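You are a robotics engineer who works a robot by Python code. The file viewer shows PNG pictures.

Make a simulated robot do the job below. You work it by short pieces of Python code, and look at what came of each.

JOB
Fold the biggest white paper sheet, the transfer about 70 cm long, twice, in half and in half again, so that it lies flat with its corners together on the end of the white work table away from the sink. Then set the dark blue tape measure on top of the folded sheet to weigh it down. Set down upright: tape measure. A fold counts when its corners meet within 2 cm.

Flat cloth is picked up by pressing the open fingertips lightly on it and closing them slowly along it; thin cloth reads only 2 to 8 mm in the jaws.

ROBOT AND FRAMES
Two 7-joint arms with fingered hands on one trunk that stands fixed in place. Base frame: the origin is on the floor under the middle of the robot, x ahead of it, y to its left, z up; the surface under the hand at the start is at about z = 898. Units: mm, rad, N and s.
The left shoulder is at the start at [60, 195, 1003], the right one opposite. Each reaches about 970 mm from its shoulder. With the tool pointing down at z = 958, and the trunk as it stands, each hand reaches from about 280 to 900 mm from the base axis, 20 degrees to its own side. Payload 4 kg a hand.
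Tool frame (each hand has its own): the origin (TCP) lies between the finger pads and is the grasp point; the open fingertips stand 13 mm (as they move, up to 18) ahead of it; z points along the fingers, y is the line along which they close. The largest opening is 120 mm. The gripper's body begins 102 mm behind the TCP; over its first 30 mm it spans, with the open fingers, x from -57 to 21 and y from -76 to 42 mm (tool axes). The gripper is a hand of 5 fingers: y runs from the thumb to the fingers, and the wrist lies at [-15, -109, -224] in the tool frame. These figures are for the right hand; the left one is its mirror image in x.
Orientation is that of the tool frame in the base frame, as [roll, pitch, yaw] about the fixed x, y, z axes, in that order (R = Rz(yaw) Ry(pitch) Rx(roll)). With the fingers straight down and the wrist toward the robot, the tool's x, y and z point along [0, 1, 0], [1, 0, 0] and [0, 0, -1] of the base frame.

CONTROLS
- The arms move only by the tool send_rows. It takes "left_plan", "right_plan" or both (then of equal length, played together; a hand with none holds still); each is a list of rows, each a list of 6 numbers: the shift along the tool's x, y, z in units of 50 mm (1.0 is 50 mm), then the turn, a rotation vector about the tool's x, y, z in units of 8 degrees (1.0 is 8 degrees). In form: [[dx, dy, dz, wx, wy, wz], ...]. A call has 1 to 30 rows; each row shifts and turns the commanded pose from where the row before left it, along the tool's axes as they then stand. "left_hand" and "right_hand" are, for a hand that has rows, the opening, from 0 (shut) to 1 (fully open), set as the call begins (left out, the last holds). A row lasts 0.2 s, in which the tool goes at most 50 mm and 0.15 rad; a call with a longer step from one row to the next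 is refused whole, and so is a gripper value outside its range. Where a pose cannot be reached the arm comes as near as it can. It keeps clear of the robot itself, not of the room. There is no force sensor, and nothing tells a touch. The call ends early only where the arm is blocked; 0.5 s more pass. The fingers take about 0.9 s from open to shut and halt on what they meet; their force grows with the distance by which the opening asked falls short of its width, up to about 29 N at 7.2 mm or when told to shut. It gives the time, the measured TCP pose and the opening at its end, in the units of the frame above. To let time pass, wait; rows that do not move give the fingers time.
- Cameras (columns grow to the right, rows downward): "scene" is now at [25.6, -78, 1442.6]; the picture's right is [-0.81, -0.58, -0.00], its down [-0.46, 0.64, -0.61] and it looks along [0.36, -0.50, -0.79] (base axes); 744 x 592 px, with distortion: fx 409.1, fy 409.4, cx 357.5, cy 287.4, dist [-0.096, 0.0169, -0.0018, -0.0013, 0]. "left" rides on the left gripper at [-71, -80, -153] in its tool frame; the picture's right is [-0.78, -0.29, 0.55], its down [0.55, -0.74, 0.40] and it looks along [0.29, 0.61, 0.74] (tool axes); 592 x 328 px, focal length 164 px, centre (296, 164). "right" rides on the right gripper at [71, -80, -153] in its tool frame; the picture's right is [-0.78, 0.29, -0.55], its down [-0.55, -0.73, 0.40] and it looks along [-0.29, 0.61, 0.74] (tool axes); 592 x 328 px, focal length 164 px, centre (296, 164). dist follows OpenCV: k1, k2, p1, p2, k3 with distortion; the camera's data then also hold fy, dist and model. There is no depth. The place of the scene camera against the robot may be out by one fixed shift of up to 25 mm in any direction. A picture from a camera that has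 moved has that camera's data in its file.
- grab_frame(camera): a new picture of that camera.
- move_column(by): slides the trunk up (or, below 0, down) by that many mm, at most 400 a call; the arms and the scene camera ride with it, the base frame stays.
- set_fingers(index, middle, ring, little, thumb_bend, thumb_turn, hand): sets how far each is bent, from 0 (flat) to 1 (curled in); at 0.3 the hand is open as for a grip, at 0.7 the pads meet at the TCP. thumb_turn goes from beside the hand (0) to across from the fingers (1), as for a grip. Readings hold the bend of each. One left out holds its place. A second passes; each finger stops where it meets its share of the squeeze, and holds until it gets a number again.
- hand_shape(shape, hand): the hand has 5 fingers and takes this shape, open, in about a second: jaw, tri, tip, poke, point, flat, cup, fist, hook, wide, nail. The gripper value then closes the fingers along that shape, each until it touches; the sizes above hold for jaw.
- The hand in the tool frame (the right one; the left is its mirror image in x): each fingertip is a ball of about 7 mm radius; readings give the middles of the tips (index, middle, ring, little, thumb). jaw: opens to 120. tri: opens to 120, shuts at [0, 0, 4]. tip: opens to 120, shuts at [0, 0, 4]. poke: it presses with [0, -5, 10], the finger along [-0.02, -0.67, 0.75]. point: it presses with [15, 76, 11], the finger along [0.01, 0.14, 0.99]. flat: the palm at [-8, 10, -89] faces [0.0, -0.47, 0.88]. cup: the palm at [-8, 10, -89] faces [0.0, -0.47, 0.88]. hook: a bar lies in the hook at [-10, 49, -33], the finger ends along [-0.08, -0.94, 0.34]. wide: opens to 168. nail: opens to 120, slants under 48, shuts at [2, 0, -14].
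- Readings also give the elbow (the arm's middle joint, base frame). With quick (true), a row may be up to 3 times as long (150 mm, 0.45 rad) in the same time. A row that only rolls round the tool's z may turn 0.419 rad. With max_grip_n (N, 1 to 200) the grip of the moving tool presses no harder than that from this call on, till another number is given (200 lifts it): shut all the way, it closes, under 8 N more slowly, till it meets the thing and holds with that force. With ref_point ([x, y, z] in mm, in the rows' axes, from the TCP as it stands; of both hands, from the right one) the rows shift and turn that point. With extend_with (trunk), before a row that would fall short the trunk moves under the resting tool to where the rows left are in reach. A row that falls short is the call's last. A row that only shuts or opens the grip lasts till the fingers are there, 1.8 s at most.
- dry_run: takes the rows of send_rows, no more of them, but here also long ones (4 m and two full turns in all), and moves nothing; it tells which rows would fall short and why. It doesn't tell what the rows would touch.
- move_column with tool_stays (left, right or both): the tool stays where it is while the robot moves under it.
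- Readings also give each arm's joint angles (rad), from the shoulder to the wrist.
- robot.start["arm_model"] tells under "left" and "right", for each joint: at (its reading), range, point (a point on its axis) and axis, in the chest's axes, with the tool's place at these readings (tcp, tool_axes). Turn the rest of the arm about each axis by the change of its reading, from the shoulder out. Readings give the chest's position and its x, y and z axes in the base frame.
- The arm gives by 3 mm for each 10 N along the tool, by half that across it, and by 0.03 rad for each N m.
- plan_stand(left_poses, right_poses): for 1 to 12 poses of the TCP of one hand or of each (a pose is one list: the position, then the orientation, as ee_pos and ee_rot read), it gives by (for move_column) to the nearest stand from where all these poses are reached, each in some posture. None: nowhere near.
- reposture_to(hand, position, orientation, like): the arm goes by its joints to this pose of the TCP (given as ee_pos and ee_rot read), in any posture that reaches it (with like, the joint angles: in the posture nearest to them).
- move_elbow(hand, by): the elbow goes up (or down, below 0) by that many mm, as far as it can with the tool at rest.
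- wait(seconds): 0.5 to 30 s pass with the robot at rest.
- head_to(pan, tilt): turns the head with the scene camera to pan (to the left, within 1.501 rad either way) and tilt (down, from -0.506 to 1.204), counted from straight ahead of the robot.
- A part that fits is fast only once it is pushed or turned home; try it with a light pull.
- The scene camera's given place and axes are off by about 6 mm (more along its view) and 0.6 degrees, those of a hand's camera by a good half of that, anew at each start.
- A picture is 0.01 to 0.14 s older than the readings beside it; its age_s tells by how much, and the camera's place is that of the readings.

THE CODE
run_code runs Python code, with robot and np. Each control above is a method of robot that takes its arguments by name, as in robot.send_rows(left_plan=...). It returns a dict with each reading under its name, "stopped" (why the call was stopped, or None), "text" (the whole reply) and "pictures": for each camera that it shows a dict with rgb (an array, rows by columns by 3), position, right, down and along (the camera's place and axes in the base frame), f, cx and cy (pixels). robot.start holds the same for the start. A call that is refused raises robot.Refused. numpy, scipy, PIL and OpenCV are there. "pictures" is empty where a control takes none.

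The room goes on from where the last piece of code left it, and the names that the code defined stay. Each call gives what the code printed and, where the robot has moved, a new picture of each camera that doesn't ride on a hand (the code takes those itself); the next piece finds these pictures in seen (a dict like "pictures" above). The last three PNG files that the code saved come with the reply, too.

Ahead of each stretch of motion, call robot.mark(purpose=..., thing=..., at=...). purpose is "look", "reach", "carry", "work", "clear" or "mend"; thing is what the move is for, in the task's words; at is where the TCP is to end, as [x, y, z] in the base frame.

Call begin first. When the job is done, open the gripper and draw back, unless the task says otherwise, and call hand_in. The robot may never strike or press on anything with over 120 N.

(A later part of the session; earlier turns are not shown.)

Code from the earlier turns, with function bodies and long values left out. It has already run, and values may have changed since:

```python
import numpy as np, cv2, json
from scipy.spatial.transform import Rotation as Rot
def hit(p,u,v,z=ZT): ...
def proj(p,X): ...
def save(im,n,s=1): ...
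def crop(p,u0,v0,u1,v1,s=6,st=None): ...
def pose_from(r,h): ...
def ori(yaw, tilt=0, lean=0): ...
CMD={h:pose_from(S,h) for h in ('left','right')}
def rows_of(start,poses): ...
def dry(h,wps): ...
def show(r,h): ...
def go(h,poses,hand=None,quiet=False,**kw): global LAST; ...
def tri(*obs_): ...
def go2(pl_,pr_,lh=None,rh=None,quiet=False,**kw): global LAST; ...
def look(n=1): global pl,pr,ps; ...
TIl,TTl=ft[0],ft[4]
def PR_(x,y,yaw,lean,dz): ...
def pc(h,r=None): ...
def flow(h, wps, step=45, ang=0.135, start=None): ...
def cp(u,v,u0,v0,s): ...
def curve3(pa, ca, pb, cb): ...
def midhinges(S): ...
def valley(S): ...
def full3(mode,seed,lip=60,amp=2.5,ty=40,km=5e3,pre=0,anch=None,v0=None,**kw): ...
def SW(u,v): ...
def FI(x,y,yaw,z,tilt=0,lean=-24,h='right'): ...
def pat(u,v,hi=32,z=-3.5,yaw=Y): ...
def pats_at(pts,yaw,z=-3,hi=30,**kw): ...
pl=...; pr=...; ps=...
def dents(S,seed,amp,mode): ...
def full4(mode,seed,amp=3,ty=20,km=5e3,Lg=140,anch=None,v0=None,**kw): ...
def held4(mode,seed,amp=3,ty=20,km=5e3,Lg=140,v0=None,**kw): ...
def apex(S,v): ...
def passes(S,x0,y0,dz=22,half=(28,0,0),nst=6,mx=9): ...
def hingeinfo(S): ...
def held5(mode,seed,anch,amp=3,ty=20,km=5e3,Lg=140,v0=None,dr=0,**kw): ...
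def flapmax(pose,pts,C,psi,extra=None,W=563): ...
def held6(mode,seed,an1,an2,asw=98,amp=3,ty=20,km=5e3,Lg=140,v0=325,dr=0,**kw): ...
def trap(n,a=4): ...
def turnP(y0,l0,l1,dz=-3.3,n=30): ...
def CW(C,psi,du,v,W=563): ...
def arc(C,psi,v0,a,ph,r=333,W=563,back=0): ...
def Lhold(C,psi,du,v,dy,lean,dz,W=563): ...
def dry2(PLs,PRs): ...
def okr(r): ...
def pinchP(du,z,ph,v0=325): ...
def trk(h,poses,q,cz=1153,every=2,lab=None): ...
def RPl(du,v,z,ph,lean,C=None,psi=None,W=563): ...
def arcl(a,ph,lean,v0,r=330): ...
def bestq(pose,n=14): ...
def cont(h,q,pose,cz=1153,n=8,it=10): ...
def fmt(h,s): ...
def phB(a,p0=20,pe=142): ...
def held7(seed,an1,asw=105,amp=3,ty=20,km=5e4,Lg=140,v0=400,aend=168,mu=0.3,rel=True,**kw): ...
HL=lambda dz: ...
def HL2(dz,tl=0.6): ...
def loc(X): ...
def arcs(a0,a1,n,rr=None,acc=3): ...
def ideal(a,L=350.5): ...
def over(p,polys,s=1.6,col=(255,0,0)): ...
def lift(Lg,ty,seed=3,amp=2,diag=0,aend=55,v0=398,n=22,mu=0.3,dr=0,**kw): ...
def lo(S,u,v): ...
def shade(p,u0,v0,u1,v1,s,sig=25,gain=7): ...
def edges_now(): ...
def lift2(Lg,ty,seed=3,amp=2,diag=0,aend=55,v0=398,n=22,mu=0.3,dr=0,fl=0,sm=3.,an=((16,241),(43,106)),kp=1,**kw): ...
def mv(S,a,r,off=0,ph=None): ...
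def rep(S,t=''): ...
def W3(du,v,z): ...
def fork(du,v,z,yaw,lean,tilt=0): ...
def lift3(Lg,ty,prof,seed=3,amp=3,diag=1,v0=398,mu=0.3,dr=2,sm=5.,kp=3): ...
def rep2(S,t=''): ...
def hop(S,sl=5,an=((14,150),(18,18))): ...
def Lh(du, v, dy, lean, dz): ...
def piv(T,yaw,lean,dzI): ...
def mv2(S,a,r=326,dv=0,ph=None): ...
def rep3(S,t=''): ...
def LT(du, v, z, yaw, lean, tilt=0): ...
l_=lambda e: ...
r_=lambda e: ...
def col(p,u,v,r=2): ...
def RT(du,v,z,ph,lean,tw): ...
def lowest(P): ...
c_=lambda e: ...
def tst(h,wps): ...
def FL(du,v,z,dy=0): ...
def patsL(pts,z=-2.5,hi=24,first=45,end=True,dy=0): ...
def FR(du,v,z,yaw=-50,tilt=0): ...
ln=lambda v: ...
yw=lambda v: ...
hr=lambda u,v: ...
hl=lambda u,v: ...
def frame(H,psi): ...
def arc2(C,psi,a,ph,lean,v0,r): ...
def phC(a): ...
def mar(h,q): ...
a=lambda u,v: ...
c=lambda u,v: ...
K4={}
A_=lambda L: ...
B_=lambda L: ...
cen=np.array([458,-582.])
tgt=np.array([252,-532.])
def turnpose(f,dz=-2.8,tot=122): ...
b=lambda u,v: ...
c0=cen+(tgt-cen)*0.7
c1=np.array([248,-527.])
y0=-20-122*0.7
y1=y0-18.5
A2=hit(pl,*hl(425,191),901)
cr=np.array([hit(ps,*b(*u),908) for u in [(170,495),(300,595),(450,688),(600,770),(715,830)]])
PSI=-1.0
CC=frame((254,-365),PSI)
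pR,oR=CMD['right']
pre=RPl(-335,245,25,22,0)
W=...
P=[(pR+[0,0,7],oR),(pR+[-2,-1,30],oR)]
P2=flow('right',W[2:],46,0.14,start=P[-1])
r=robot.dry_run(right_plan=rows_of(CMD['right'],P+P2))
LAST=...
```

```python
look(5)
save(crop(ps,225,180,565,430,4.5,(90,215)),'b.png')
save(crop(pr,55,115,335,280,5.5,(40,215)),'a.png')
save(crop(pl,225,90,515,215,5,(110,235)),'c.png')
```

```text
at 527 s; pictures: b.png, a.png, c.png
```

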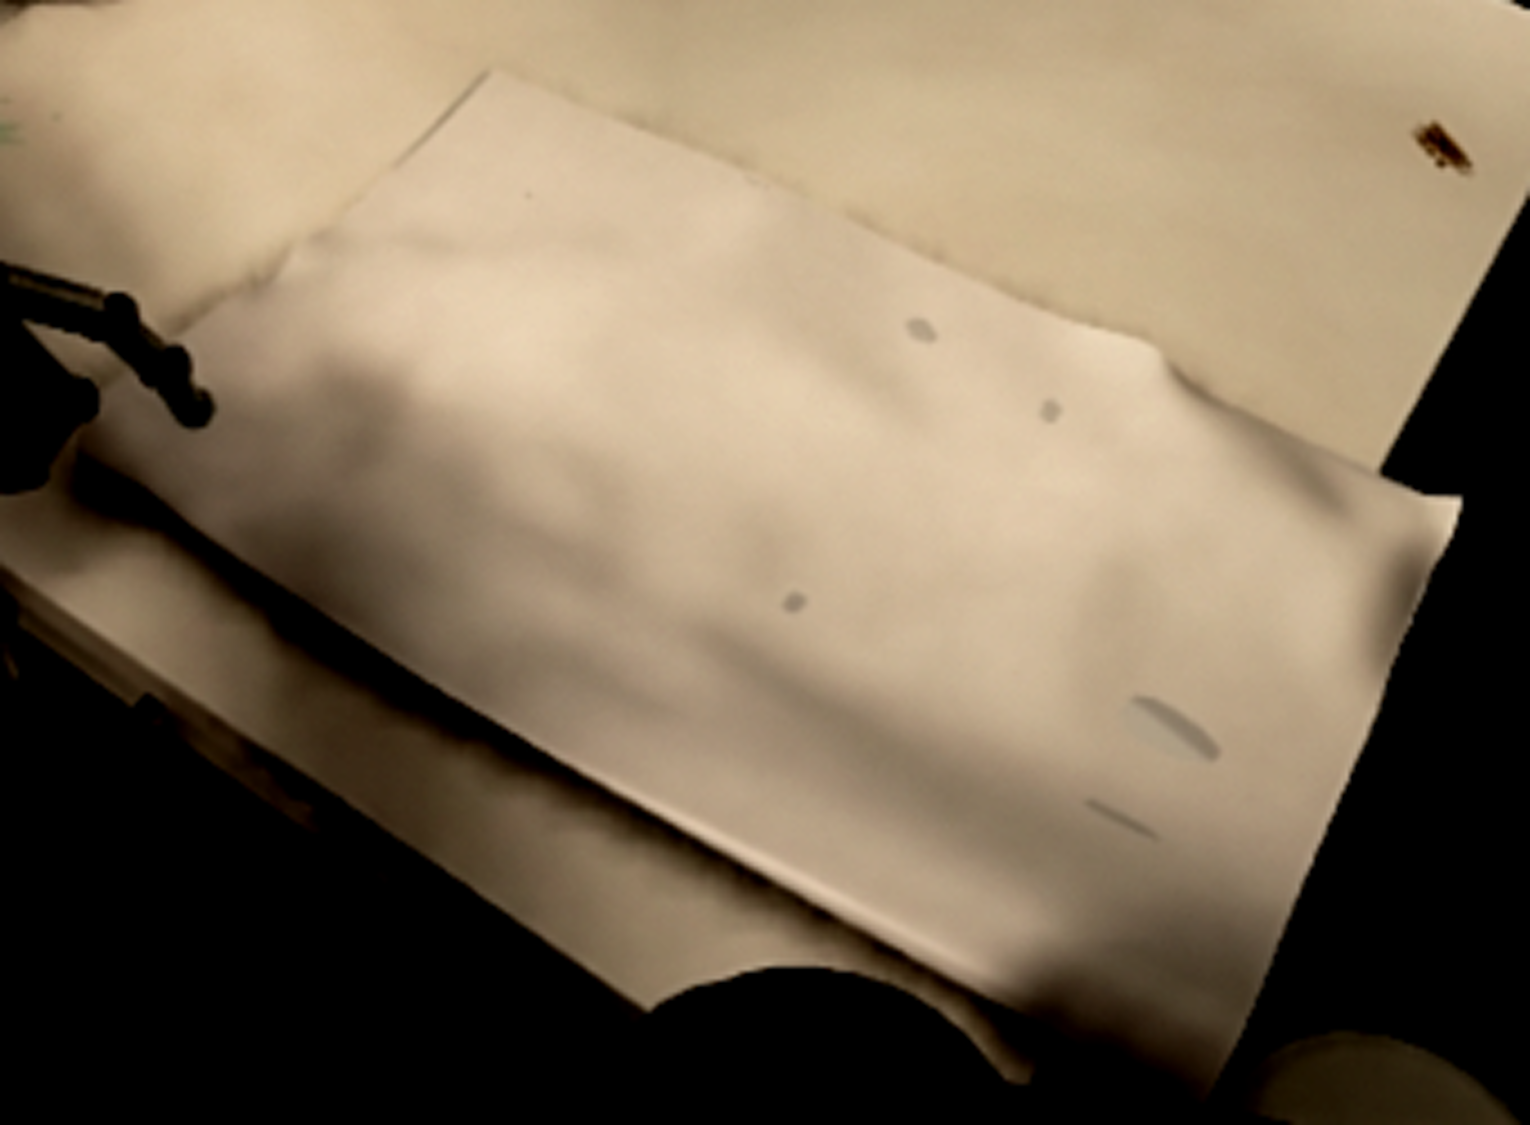

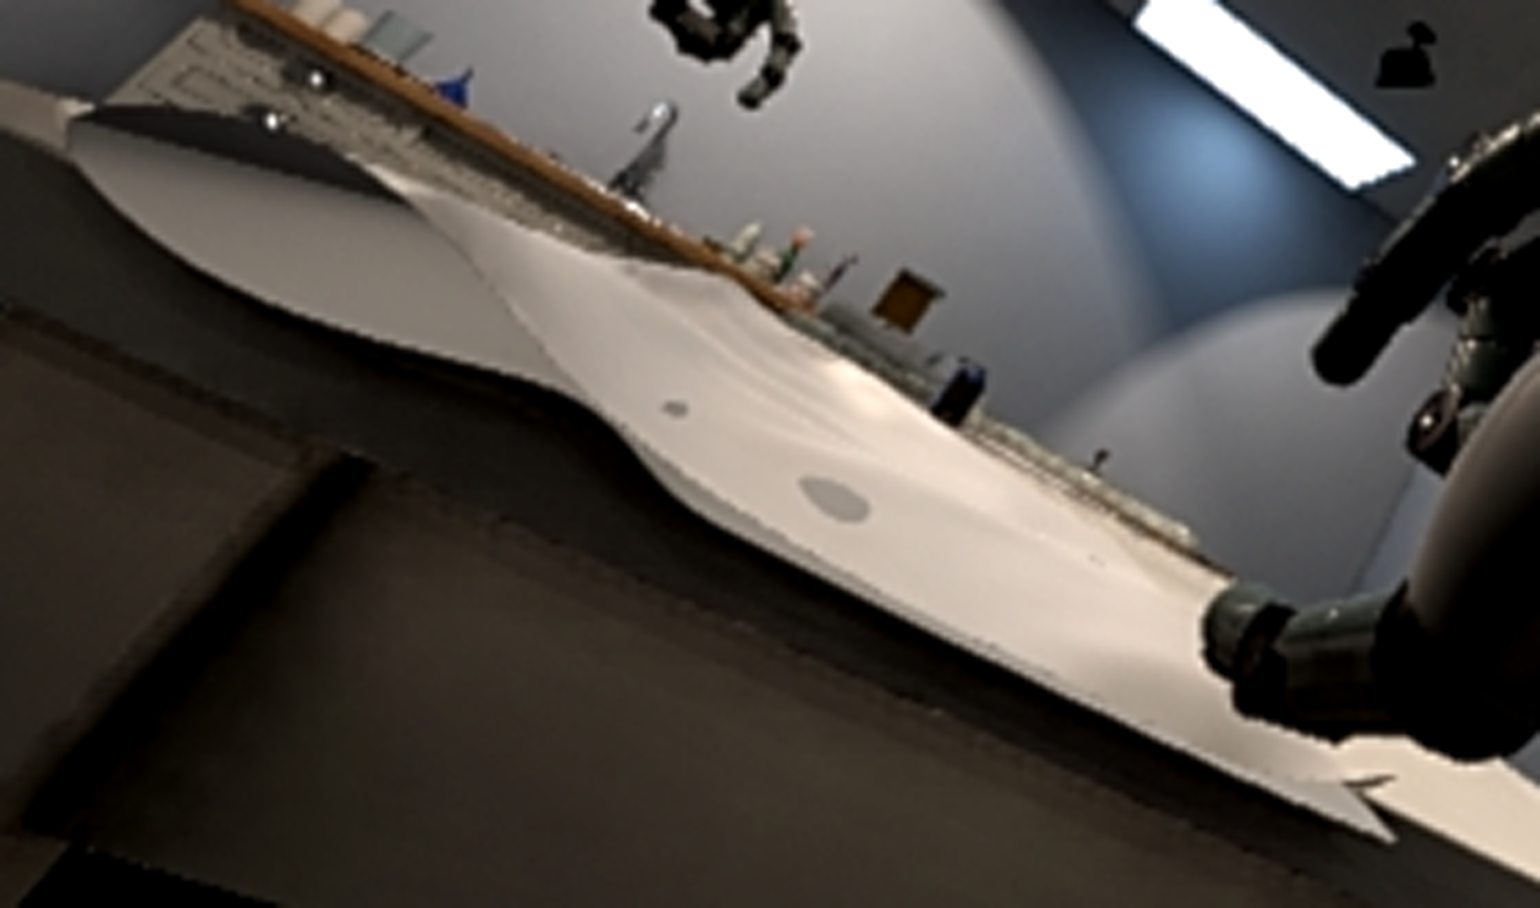

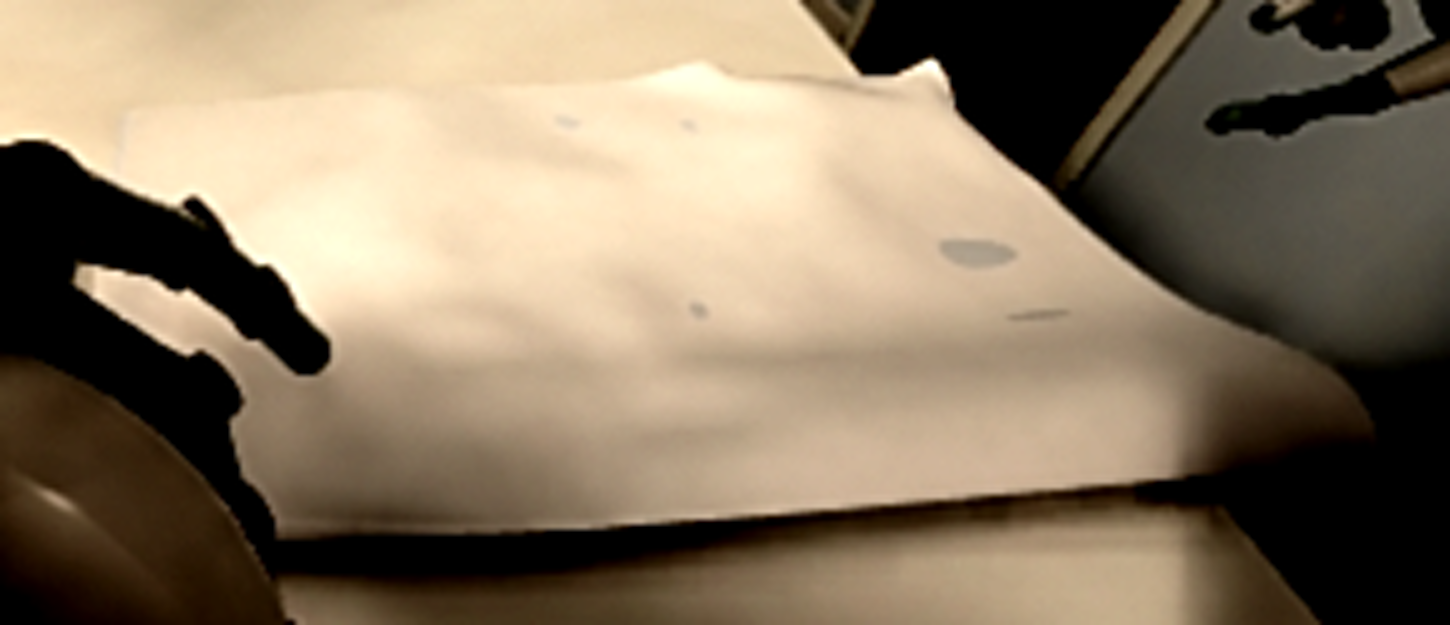

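```python
b=lambda u,v:(ps,cp(u,v,225,180,4.5)); a=lambda u,v:(pr,cp(u,v,55,115,5.5)); c=lambda u,v:(pl,cp(u,v,225,90,5))
for n,o in [('A',(b(493,68),c(130,110))),('D',(b(1463,497),a(1390,778),c(935,60))),('F',(b(1207,1097),a(68,135),c(1375,435))),('spot',(b(793,602),c(698,310))),('dent',(b(1150,342),c(700,62)))]:
    X,e=tri(*o); K4[n]=X; print(n,X,e)
print('A flat',hit(*b(493,68)[:1],*b(493,68)[1],902),hit(pl,*c(130,110)[1],902),'B',hit(ps,*b(487,70)[1],899),'N',hit(ps,*b(78,440)[1],908),hit(pl,*c(72,275)[1],908))
print('C',tri(a(1393,838),c(955,105)))
S=[b(*u)[1] for u in [(1207,1097),(1240,1040),(1275,940),(1320,850),(1365,745),(1400,645),(1440,560),(1463,497)]]
for nm,L in (('bottom',[(80,165),(170,250),(320,322),(470,365),(590,400),(660,480),(800,565),(950,635),(1100,700),(1250,775),(1340,815),(1390,836)]),('top',[(100,108),(200,108),(330,148),(420,215),(500,300),(580,385),(680,475),(800,550),(950,625),(1100,695),(1250,770),(1320,785)])):
    print(nm,[X.round().tolist() for X in curve3(pr,[a(*u)[1] for u in L],ps,S)])
print(np.array(pr['position']))
```

```text
A [ 548.1 -707.5  895.8] [[-0.0, -0.0], [0.0, 0.0]]
D [  -9.2 -720.2  912.1] [[-1.3, 0.4], [1.3, -0.0], [0.3, 0.0]]
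F [ -32.2 -391.5  914.3] [[1.6, 0.3], [5.5, -0.8], [-0.9, 1.8]]
spot [ 218.6 -499.   896.7] [[0.0, -0.2], [0.1, 0.2]]
dent [ 152.8 -725.1  910.8] [[-0.0, -0.5], [0.1, 0.3]]
A flat [ 543.3224 -701.6488  902.    ] [ 545.2451 -697.246   902.    ] B [ 547.2672 -701.0675  899.    ] N [ 534.543  -371.4663  908.    ] [ 548.8842 -527.0151  908.    ]
C (array([ -29.4, -708.2,  893.6]), [[-4.1, 3.5], [0.9, -2.4]])
bottom [[-31.0, -393.0, 908.0, 1.0], [-31.0, -411.0, 902.0, 0.0], [-31.0, -436.0, 901.0, 0.0], [-27.0, -459.0, 905.0, 0.0], [-25.0, -480.0, 909.0, 0.0], [-26.0, -500.0, 901.0, 0.0], [-25.0, -535.0, 898.0, 0.0], [-23.0, -574.0, 898.0, 0.0], [-19.0, -618.0, 898.0, 0.0], [-16.0, -669.0, 897.0, 0.0], [-15.0, -703.0, 897.0, 0.0], [-13.0, -724.0, 897.0, 0.0]]
top [[-30.0, -388.0, 917.0, 1.0], [-29.0, -398.0, 925.0, 0.0], [-29.0, -416.0, 930.0, 0.0], [-27.0, -434.0, 926.0, 0.0], [-26.0, -455.0, 919.0, 0.0], [-25.0, -476.0, 911.0, 0.0], [-26.0, -503.0, 904.0, 0.0], [-25.0, -533.0, 900.0, 0.0], [-23.0, -572.0, 900.0, 0.0], [-19.0, -617.0, 899.0, 0.0], [-16.0, -668.0, 898.0, 0.0], [-15.0, -692.0, 902.0, 0.0]]
[-270.4172 -528.6362  951.9106]
at 527 s; pictures: none, as the robot has not moved
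```

```python
PSI=2.5; CC=frame((250.5,-368),PSI)
for n,X in (('F',(-32,-389,910)),('C',(-13,-724,897)),('D',K4['D']),('B',(547.3,-701,899)),('A',(544,-700,902)),('N',(533,-369,908)),('e1',(-19,-618,898)),('e2',(-16,-668,898))): print(n,loc(X).round(1))
V0=262; LN=0; RR=257
anc=Lh(8,26,0,35,-3)
PLs=flow('left',[Lh(30,20,0,35,75),Lh(8,26,0,35,42)],40,0.13)+[Lh(8,26,0,35,z) for z in (24,10,2,-3)]
PRs=flow('right',[RPl(-322,V0,20,19,0),RPl(-300,V0,4,17,0)],30,0.13)
print(len(PLs),len(PRs)); r=dry2(PLs,PRs)
def phC(a): return float(np.interp(a,[0,10,90,150,178],[17,21,85,122,121]))
arcR=lambda a,r=RR: arcl(a,phC(a),LN,V0,r)
T=anc[0]+anc[1]@TTl
seqR=[PRs[-1],RPl(-259,V0,3,17,0)]+[arcR(a) for a in (15,30,45,60,75,90,100,100,100,100,115,130,145,160,177)]
seqL=[PLs[3],anc]+[anc]*7+[piv(T,PSI-70,37,30),piv(T,PSI-40,40,35),piv(T,PSI-8,42,0)]
r=dry2(seqL,seqR)
```

```text
F [-283.1    8.7   11. ]
C [-278.8  344.2   -2. ]
D [-274.8  340.5   13.1]
B [282.  345.6   0. ]
A [278.7 344.5   3. ]
N [282.2  13.3   9. ]
e1 [-280.1  238.    -1. ]
e2 [-279.3  288.1   -1. ]
11 4
every row is in reach
every row is in reach
at 527 s; pictures: scene
```

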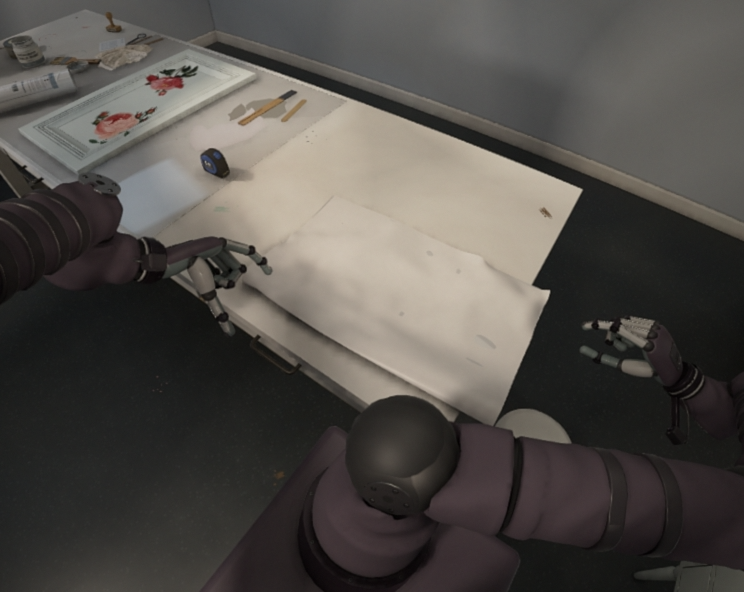

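```python
robot.mark(purpose='reach',thing='paper sheet (hold the second fold line, pinch the edge)',at=RPl(-259,V0,3,17,0)[0].round().tolist())
PRs=[ (lambda f:(CMD['right'][0]*(1-f)+RPl(-300,V0,4,17,0)[0]*f+np.array([-12,0,0])*np.sin(np.pi*f), CMD['right'][1]@Rot.from_rotvec(Rot.from_matrix(CMD['right'][1].T@RPl(-300,V0,4,17,0)[1]).as_rotvec()*f).as_matrix()))(f) for f in trap(9,3)]
go2(PLs,PRs,rh=0.27); look(3)
for h in ('left','right'):
    p,Rr=pose_from(LAST,h); print(h,[loc(p+Rr@np.array(LAST[h+'_fingertips'][i])).round(1).tolist() for i in (0,4)])
```

```text
left t 529.8 pos [264.8, -460.0, 908.5] cmd [ 264.3 -459.9  905.2] rot err [-0.16  0.27 -0.29] w 120.3 stopped None
  bend [0.3, 0.93, 0.95, 0.96, 0.34, 0.97] q [-0.92, 1.398, 0.206, 1.038, 0.62, 0.737, -0.757] elbow [268.6, -64.7, 1273.1] chest z 1153.1
  tips [[(265.7), (-527.0), (905.9)], [(303.0), (-449.3), (950.5)], [(321.4), (-446.3), (948.6)], [(336.6), (-444.0), (948.0)], [(260.0), (-392.9), (906.0)]]
right t 529.8 pos [-43.3, -642.6, 908.0] cmd [ -42.2 -642.4  906.2] rot err [ 0.37 -0.05  0.31] w 32.8 stopped None
  bend [0.59, 0.93, 0.95, 0.96, 0.59, 1.0] q [-0.536, -1.457, -1.932, 0.962, 0.559, 1.909, -2.073] elbow [-222.4, -399.4, 1105.9] chest z 1153.1
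  tips [[(-31.1), (-642.5), (928.4)], [(-98.0), (-653.0), (918.4)], [(-107.3), (-669.8), (917.5)], [(-115.0), (-682.7), (919.0)], [(-47.6), (-642.8), (884.3)]]
left [[8.3, 159.5, 6.9], [8.4, 25.3, 7.0]]
right [[-293.4, 262.0, 29.4], [-309.8, 261.5, -14.7]]
at 530 s; pictures: scene, h.png
```

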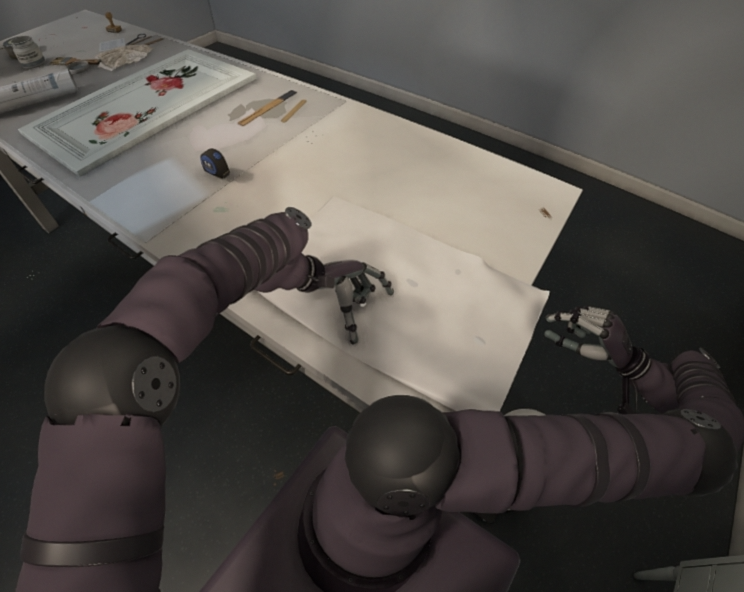

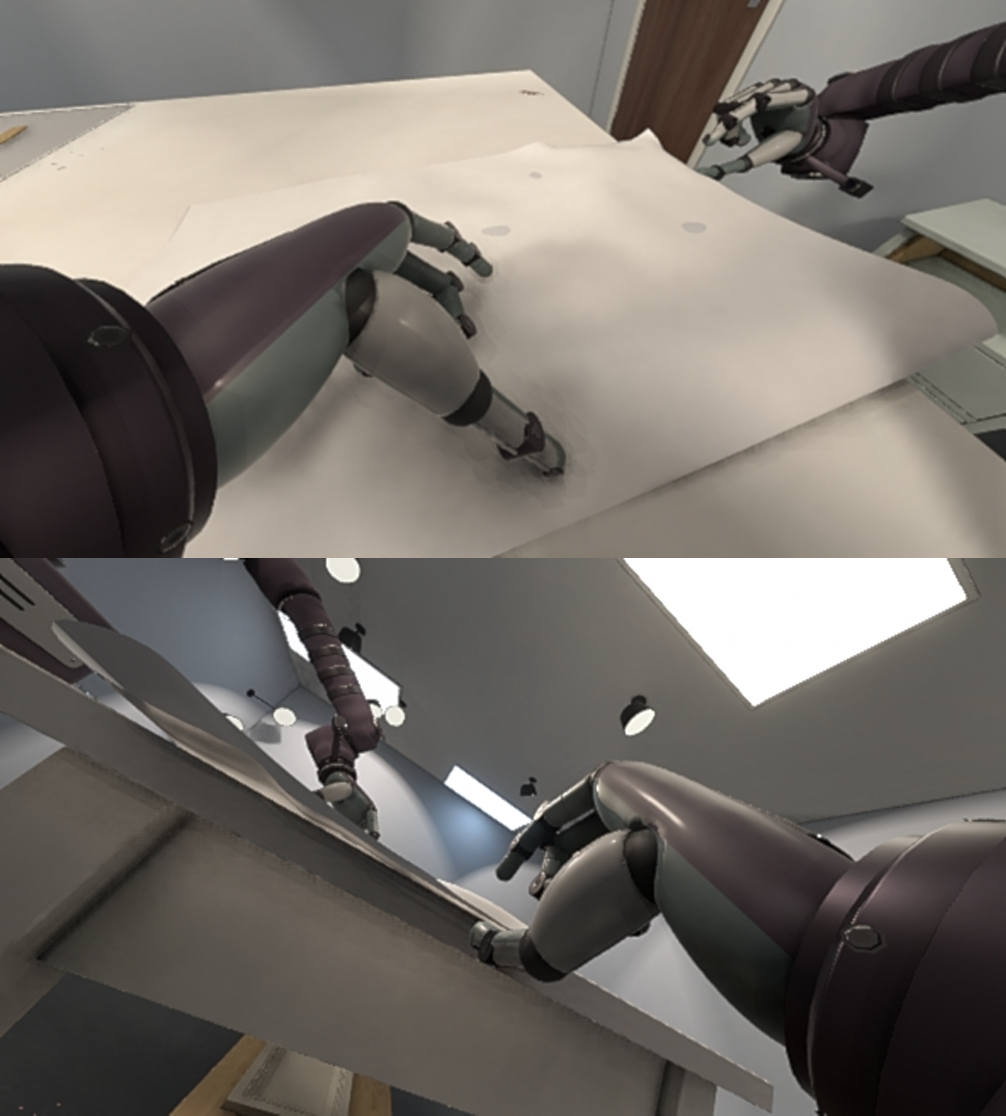

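```python
save(crop(pr,20,25,340,260,4.5,(30,215)),'a.png'); save(crop(ps,480,270,590,420,7,(60,215)),'b.png')
for v in (200,262,320):
    print(v,[((proj(pr,W3(-280,v,z))[0]+.5-[20,25])*4.5-.5).round().tolist() for z in (-10,0,10)],((proj(ps,W3(-280,v,0))[0]+.5-[480,270])*7-.5).round())
```

```text
200 [[951.0, 726.0], [975.0, 691.0], [997.0, 657.0]] [331. 525.]
262 [[1159.0, 844.0], [1176.0, 810.0], [1193.0, 777.0]] [401. 366.]
320 [[1321.0, 936.0], [1335.0, 903.0], [1348.0, 872.0]] [460. 229.]
at 530 s; pictures: a.png, b.png
```

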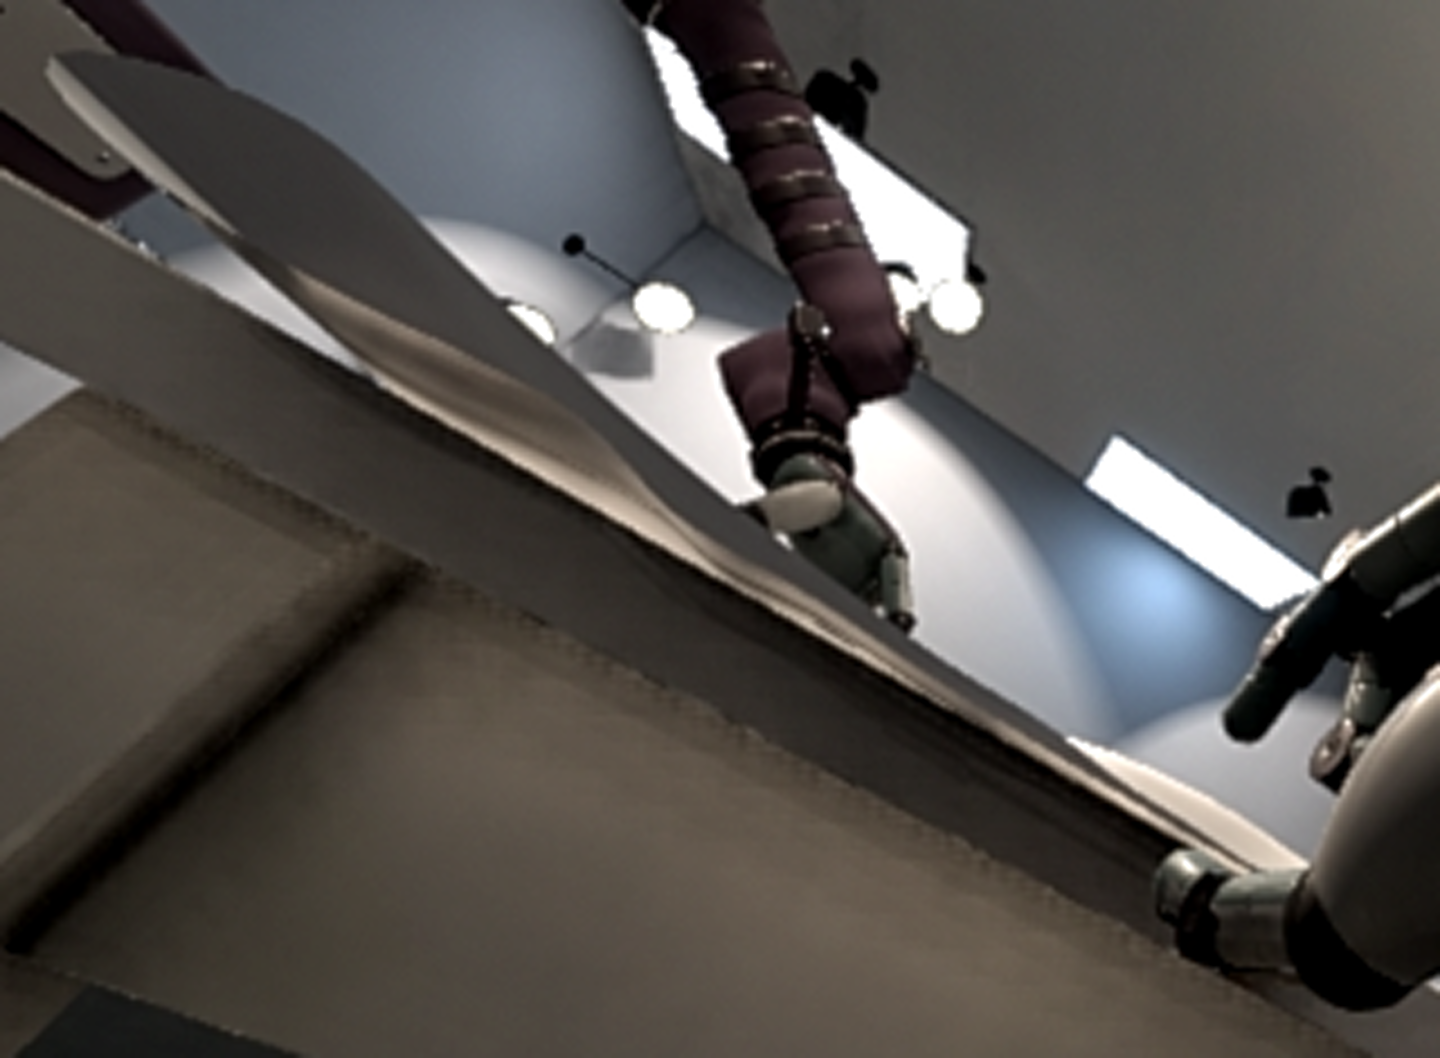

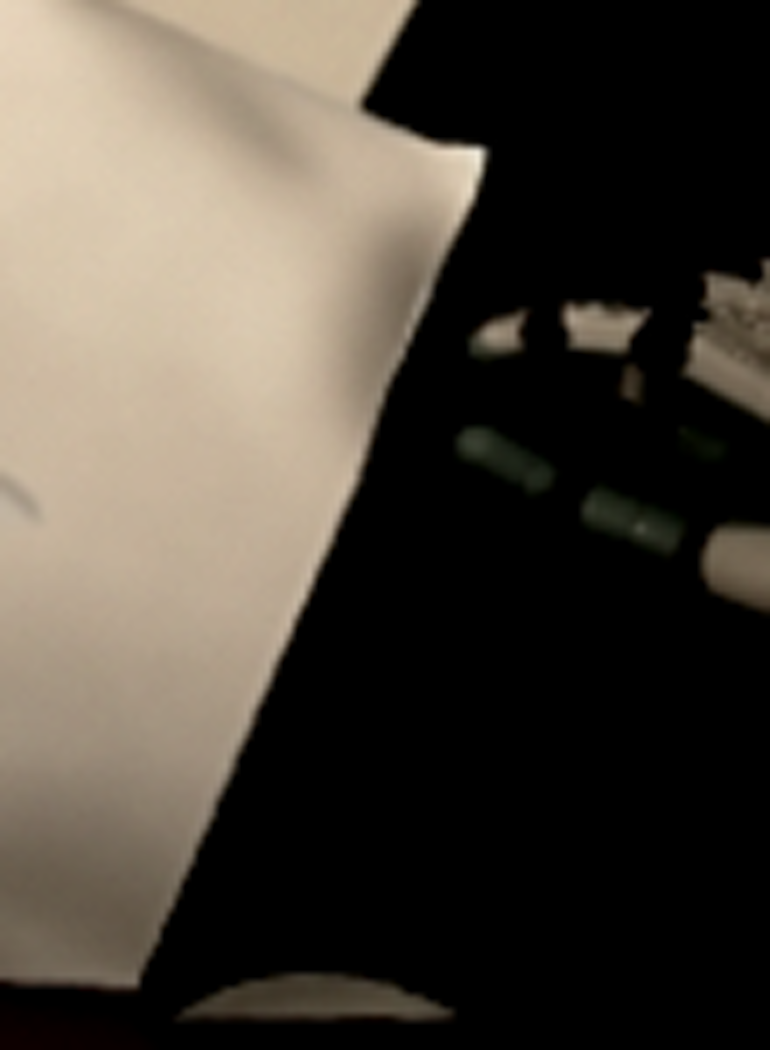

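```python
P=[RPl(-288,V0,2,17,0),RPl(-272,V0,1.5,17,0),RPl(-261,V0,1.5,17,0),RPl(-258,V0,2,17,0)]
go('right',P,quiet=True)
go('right',[P[-1]],hand=0.0,max_grip_n=10); look(3)
print('pinch',loc(pc('right')))
save(crop(pr,200,120,360,260,8,(30,215)),'a.png'); save(crop(ps,480,270,590,420,7,(60,215)),'b.png')
```

```text
right t 535.7 pos [-0.3, -640.7, 904.4] cmd [  -0.2 -640.5  904.2] rot err [ 0.37 -0.05  0.31] w 0.0 stopped None
  bend [0.69, 0.93, 0.95, 0.96, 0.7, 1.0] q [-0.527, -1.44, -1.925, 1.105, 0.55, 1.794, -2.133] elbow [-228.3, -399.5, 1113.2] chest z 1153.0
  tips [[(7.7), (-640.2), (907.0)], [(-55.0), (-651.1), (914.8)], [(-64.3), (-667.9), (913.9)], [(-72.0), (-680.8), (915.4)], [(1.4), (-640.7), (893.9)]]
pinch [-257.5597  261.4429    1.4585]
at 536 s; pictures: scene, h.png, a.png, b.png
```

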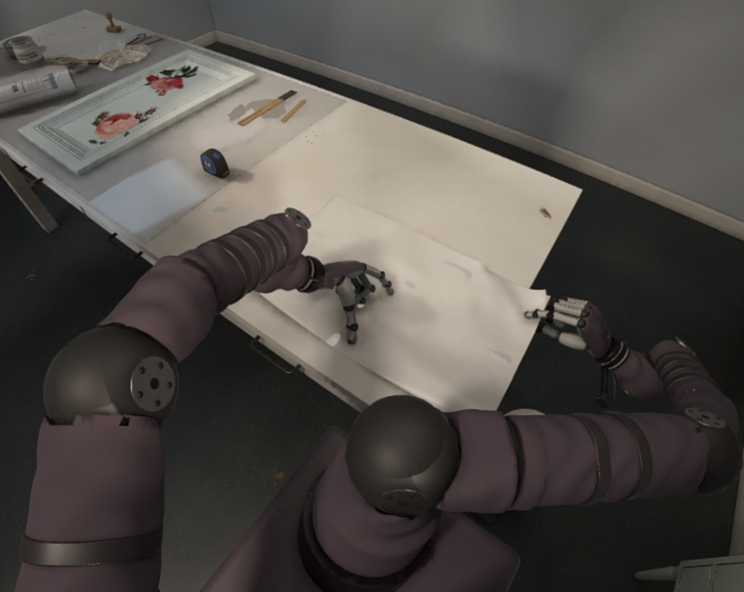

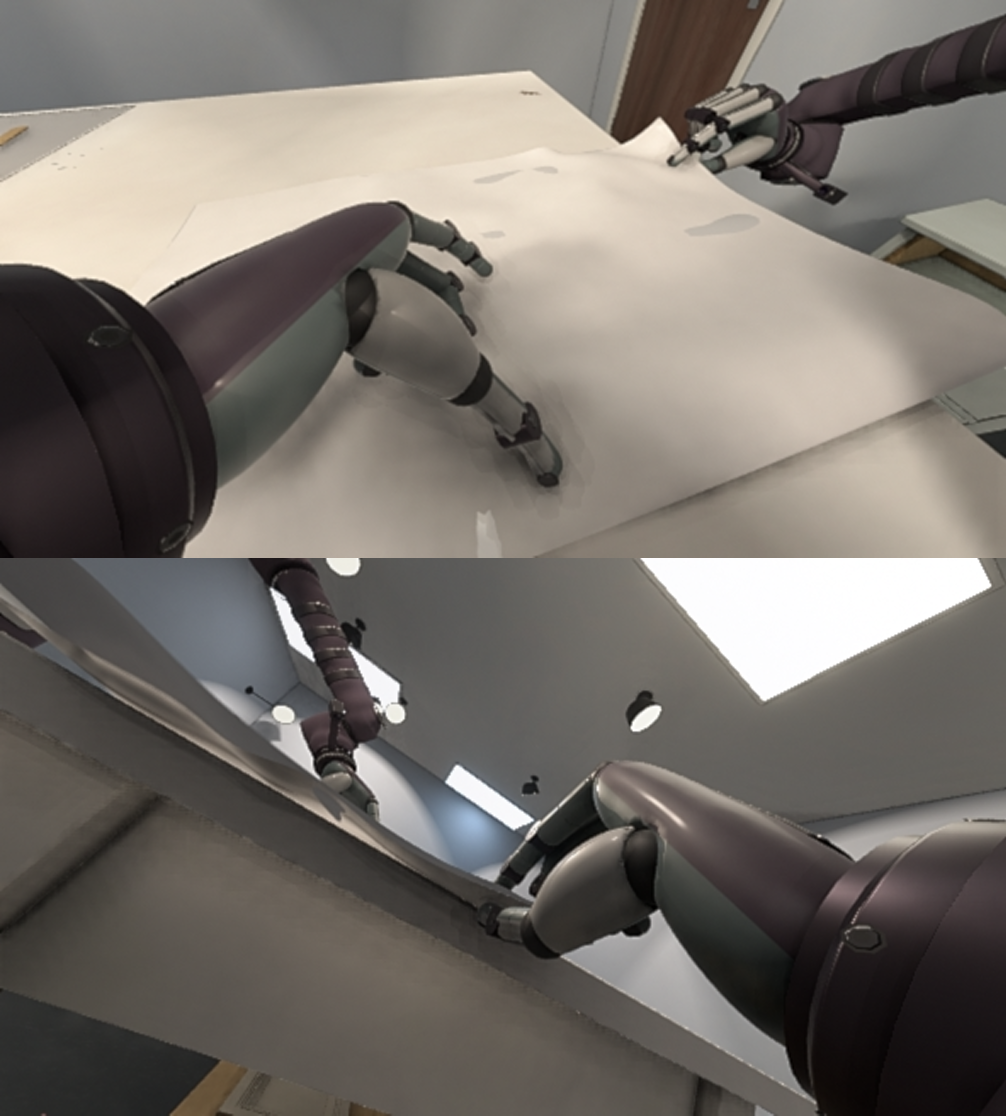

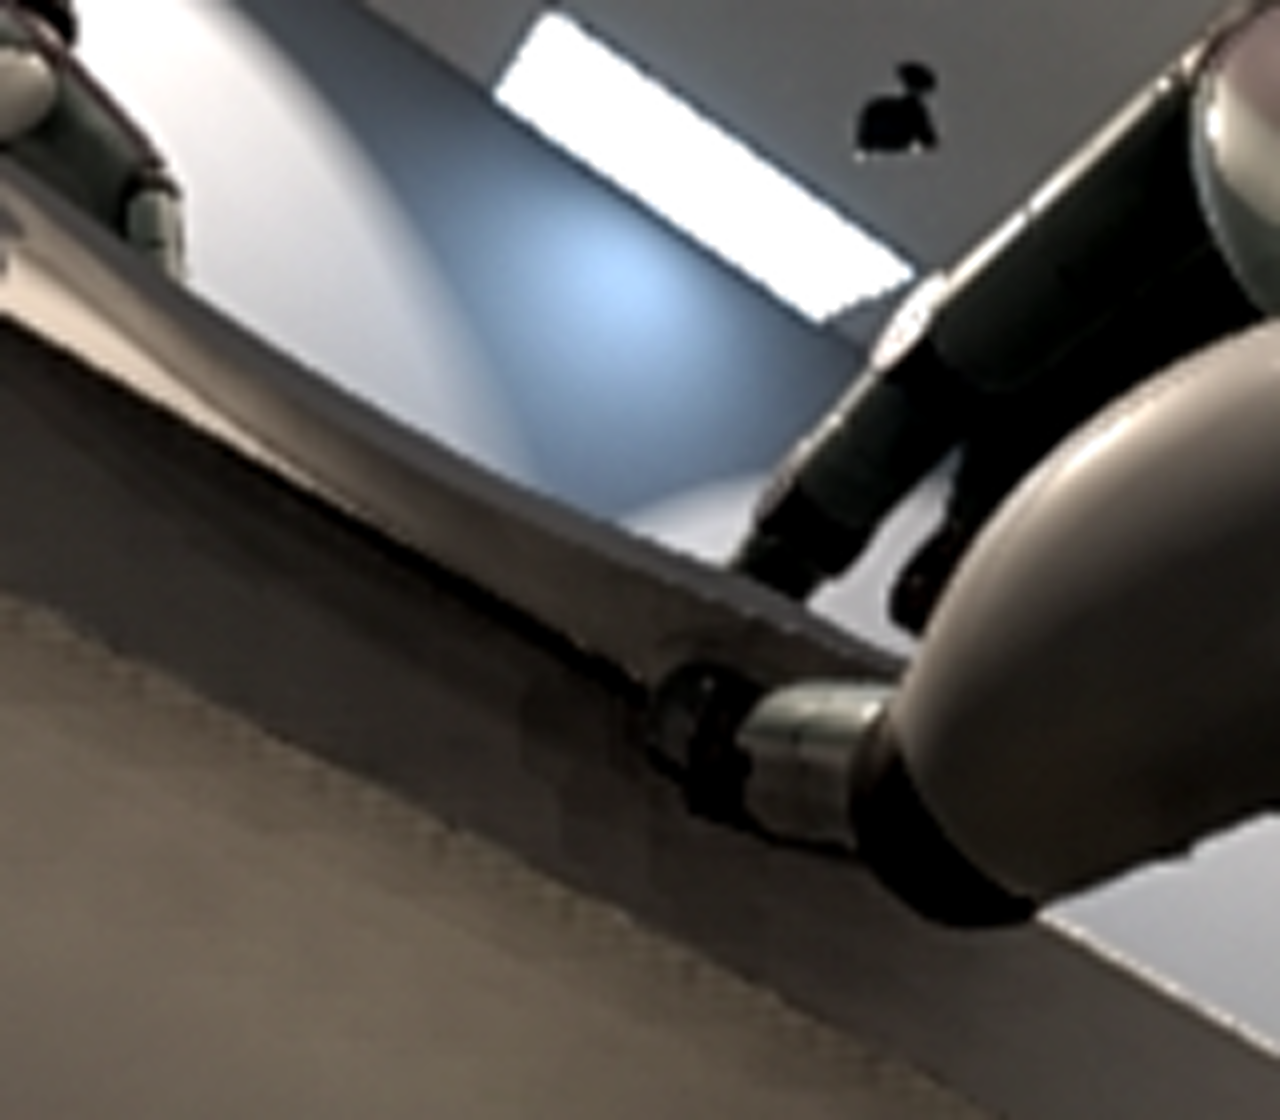

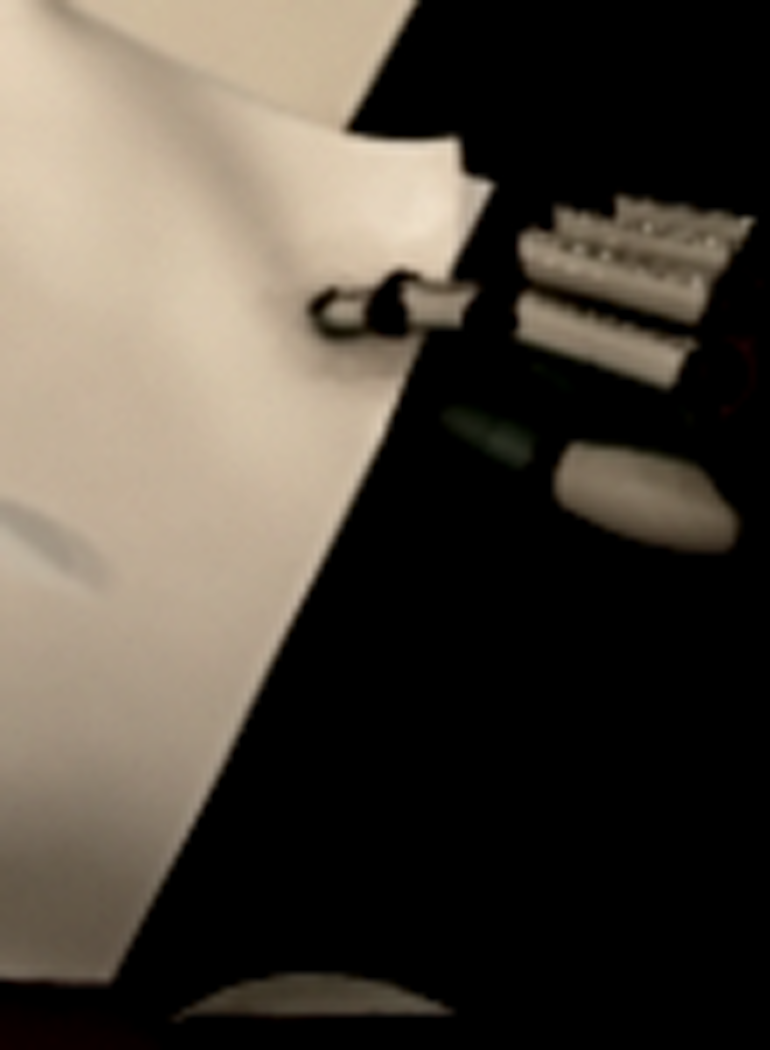

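```python
show(LAST,'left')
save(crop(ps,225,180,565,430,4.5,(90,215)),'b.png'); save(crop(pl,80,60,420,190,4.5,(120,235)),'a.png')
```

```text
left t 535.7 pos [263.1, -459.7, 908.4] cmd [ 264.3 -459.9  905.2] rot err [-0.22  0.33 -0.29] w 113.7 stopped None
  bend [0.3, 0.93, 0.95, 0.96, 0.0, 0.97] q [-0.918, 1.396, 0.208, 1.042, 0.621, 0.733, -0.763] elbow [270.2, -65.1, 1274.0] chest z 1153.0
  tips [[(264.1), (-526.7), (905.8)], [(301.2), (-449.0), (950.4)], [(319.7), (-445.9), (948.6)], [(334.8), (-443.7), (948.0)], [(260.7), (-389.8), (908.0)]]
at 536 s; pictures: b.png, a.png
```

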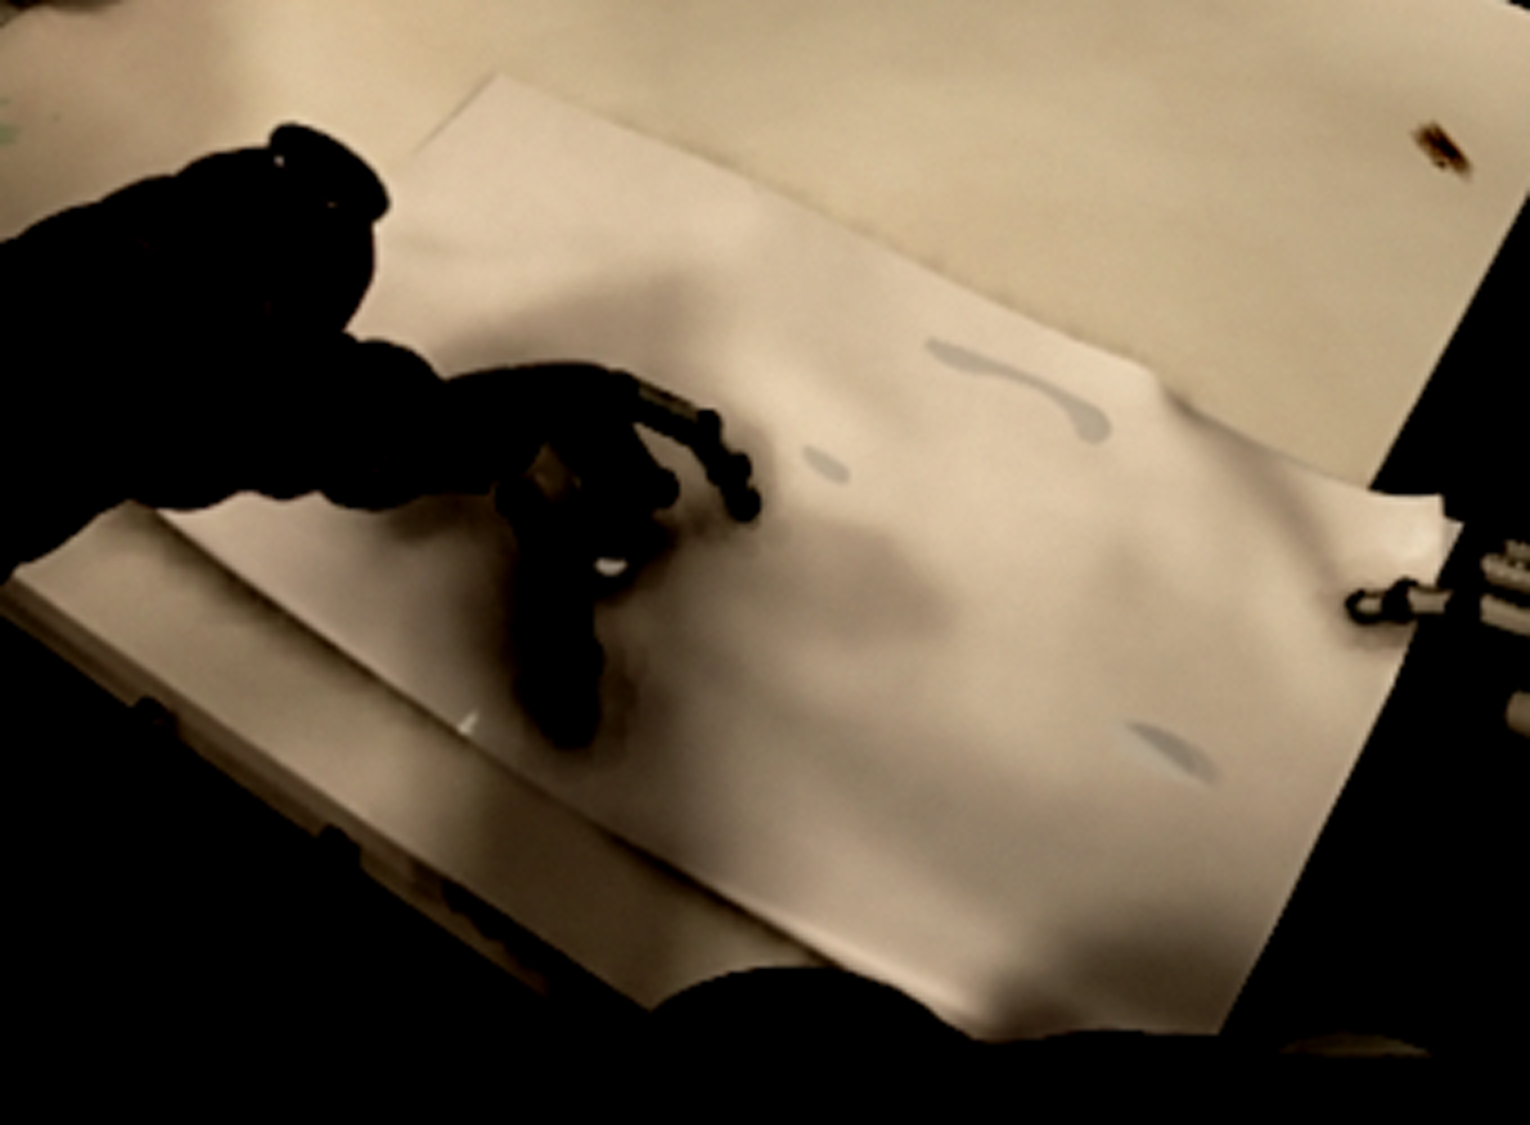

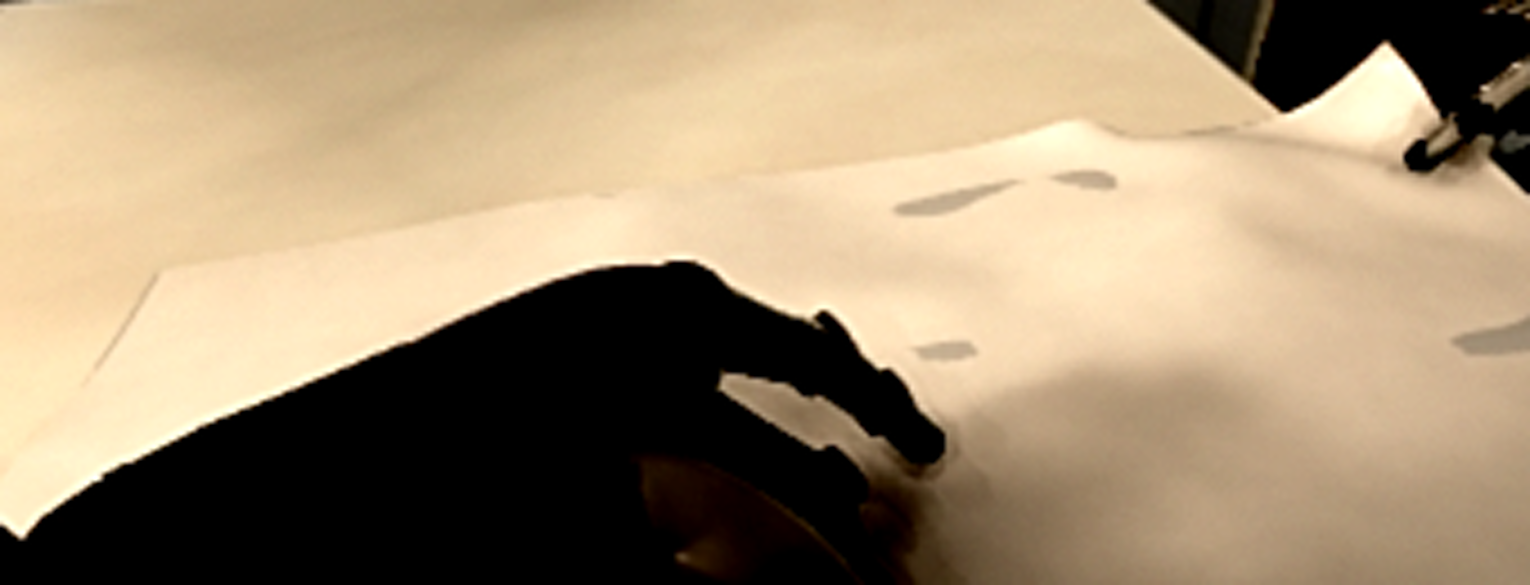

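```python
b=lambda u,v:cp(u,v,225,180,4.5); a=lambda u,v:cp(u,v,80,60,4.5)
print('B',loc(hit(ps,*b(497,73),899)).round(1),loc(hit(pl,*a(160,272),899)).round(1),'edge',loc(hit(ps,*b(412,155),899)).round(1),loc(hit(pl,*a(85,383),899)).round(1))
print('C',loc(hit(ps,*b(1464,523),903)).round(1)); X,e=tri((ps,b(1441,495)),(pl,a(1387,42))); print('D',loc(X),e)
print('crease',[loc(hit(ps,*b(*u),903)).round().tolist() for u in [(160,512),(300,618),(470,740),(620,838),(830,960)]])
print('far edge',[loc(hit(ps,*b(*u),900)).round().tolist() for u in [(640,128),(800,203),(940,272),(1060,335),(1270,452)]])
print('flap edge',[loc(hit(ps,*b(*u),z)).round().tolist() for u,z in [((1415,630),906),((1370,725),903),((1300,865),905)]])
```

```text
B [276.1 348.1   0. ] [281.5 348.4   0. ] edge [275.6 267.4   0. ] [279.3 277.8   0. ]
C [-282.9  338.2    4. ]
D [-265.2641  318.9329   35.5   ] [[0.0, -0.3], [0.2, 0.3]]
crease [[227.0, 9.0, 4.0], [137.0, -1.0, 4.0], [40.0, -9.0, 4.0], [-37.0, -13.0, 4.0], [-134.0, -12.0, 4.0]]
far edge [[184.0, 353.0, 1.0], [82.0, 351.0, 1.0], [-2.0, 347.0, 1.0], [-72.0, 342.0, 1.0], [-189.0, 330.0, 1.0]]
flap edge [[-281.0, 264.0, 7.0], [-280.0, 208.0, 4.0], [-278.0, 127.0, 6.0]]
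at 536 s; pictures: none, as the robot has not moved
```

```python
H2=CW(CC,PSI,1.5,-9); PSI=1.6; CC=frame(H2,PSI)
pz=loc(pc('right')); print(pz, 'B',loc(hit(ps,*b(497,73),899)).round(1),loc(hit(pl,*a(160,272),899)).round(1),'C',loc(hit(ps,*b(1464,523),903)).round(1))
V0=float(pz[1])+0.5; RR=255
P=[arcl(a_,phC(a_),LN,V0,RR) for a_ in 0.5+59.5*trap(13,4)]
r=dry('right',P)
if okr(r):
    robot.mark(purpose='work',thing='paper sheet (second fold)',at=arcl(178,121,LN,V0,RR)[0].round().tolist())
    go('right',P); look(2)
```

```text
[-254.7798  274.4787    1.4585] B [280.2 352.7   0. ] [285.5 353.    0. ] C [-279.   351.6    4. ]
every row is in reach
right fingertips at the last pose, as now bent (base frame): [[139.0, -632.0, 1122.0], [94.0, -646.0, 1185.0], [89.0, -663.0, 1193.0], [86.0, -677.0, 1196.0], [126.0, -634.0, 1117.0]]
right t 541.6 pos [131.9, -637.9, 1125.9] cmd [ 130.9 -636.8 1125.2] rot err [0.09 0.33 0.36] w 0.0 stopped None
  bend [0.7, 1.0, 1.0, 1.0, 0.7, 1.0] q [-0.024, -0.354, -1.557, 1.686, 0.826, 1.34, -1.963] elbow [-61.9, -348.9, 1449.0] chest z 1151.8
  tips [[(138.4), (-632.0), (1121.6)], [(94.2), (-646.6), (1184.6)], [(89.3), (-664.2), (1192.7)], [(85.5), (-678.3), (1195.7)], [(125.4), (-634.8), (1116.9)]]
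at 542 s; pictures: scene, h.png
```

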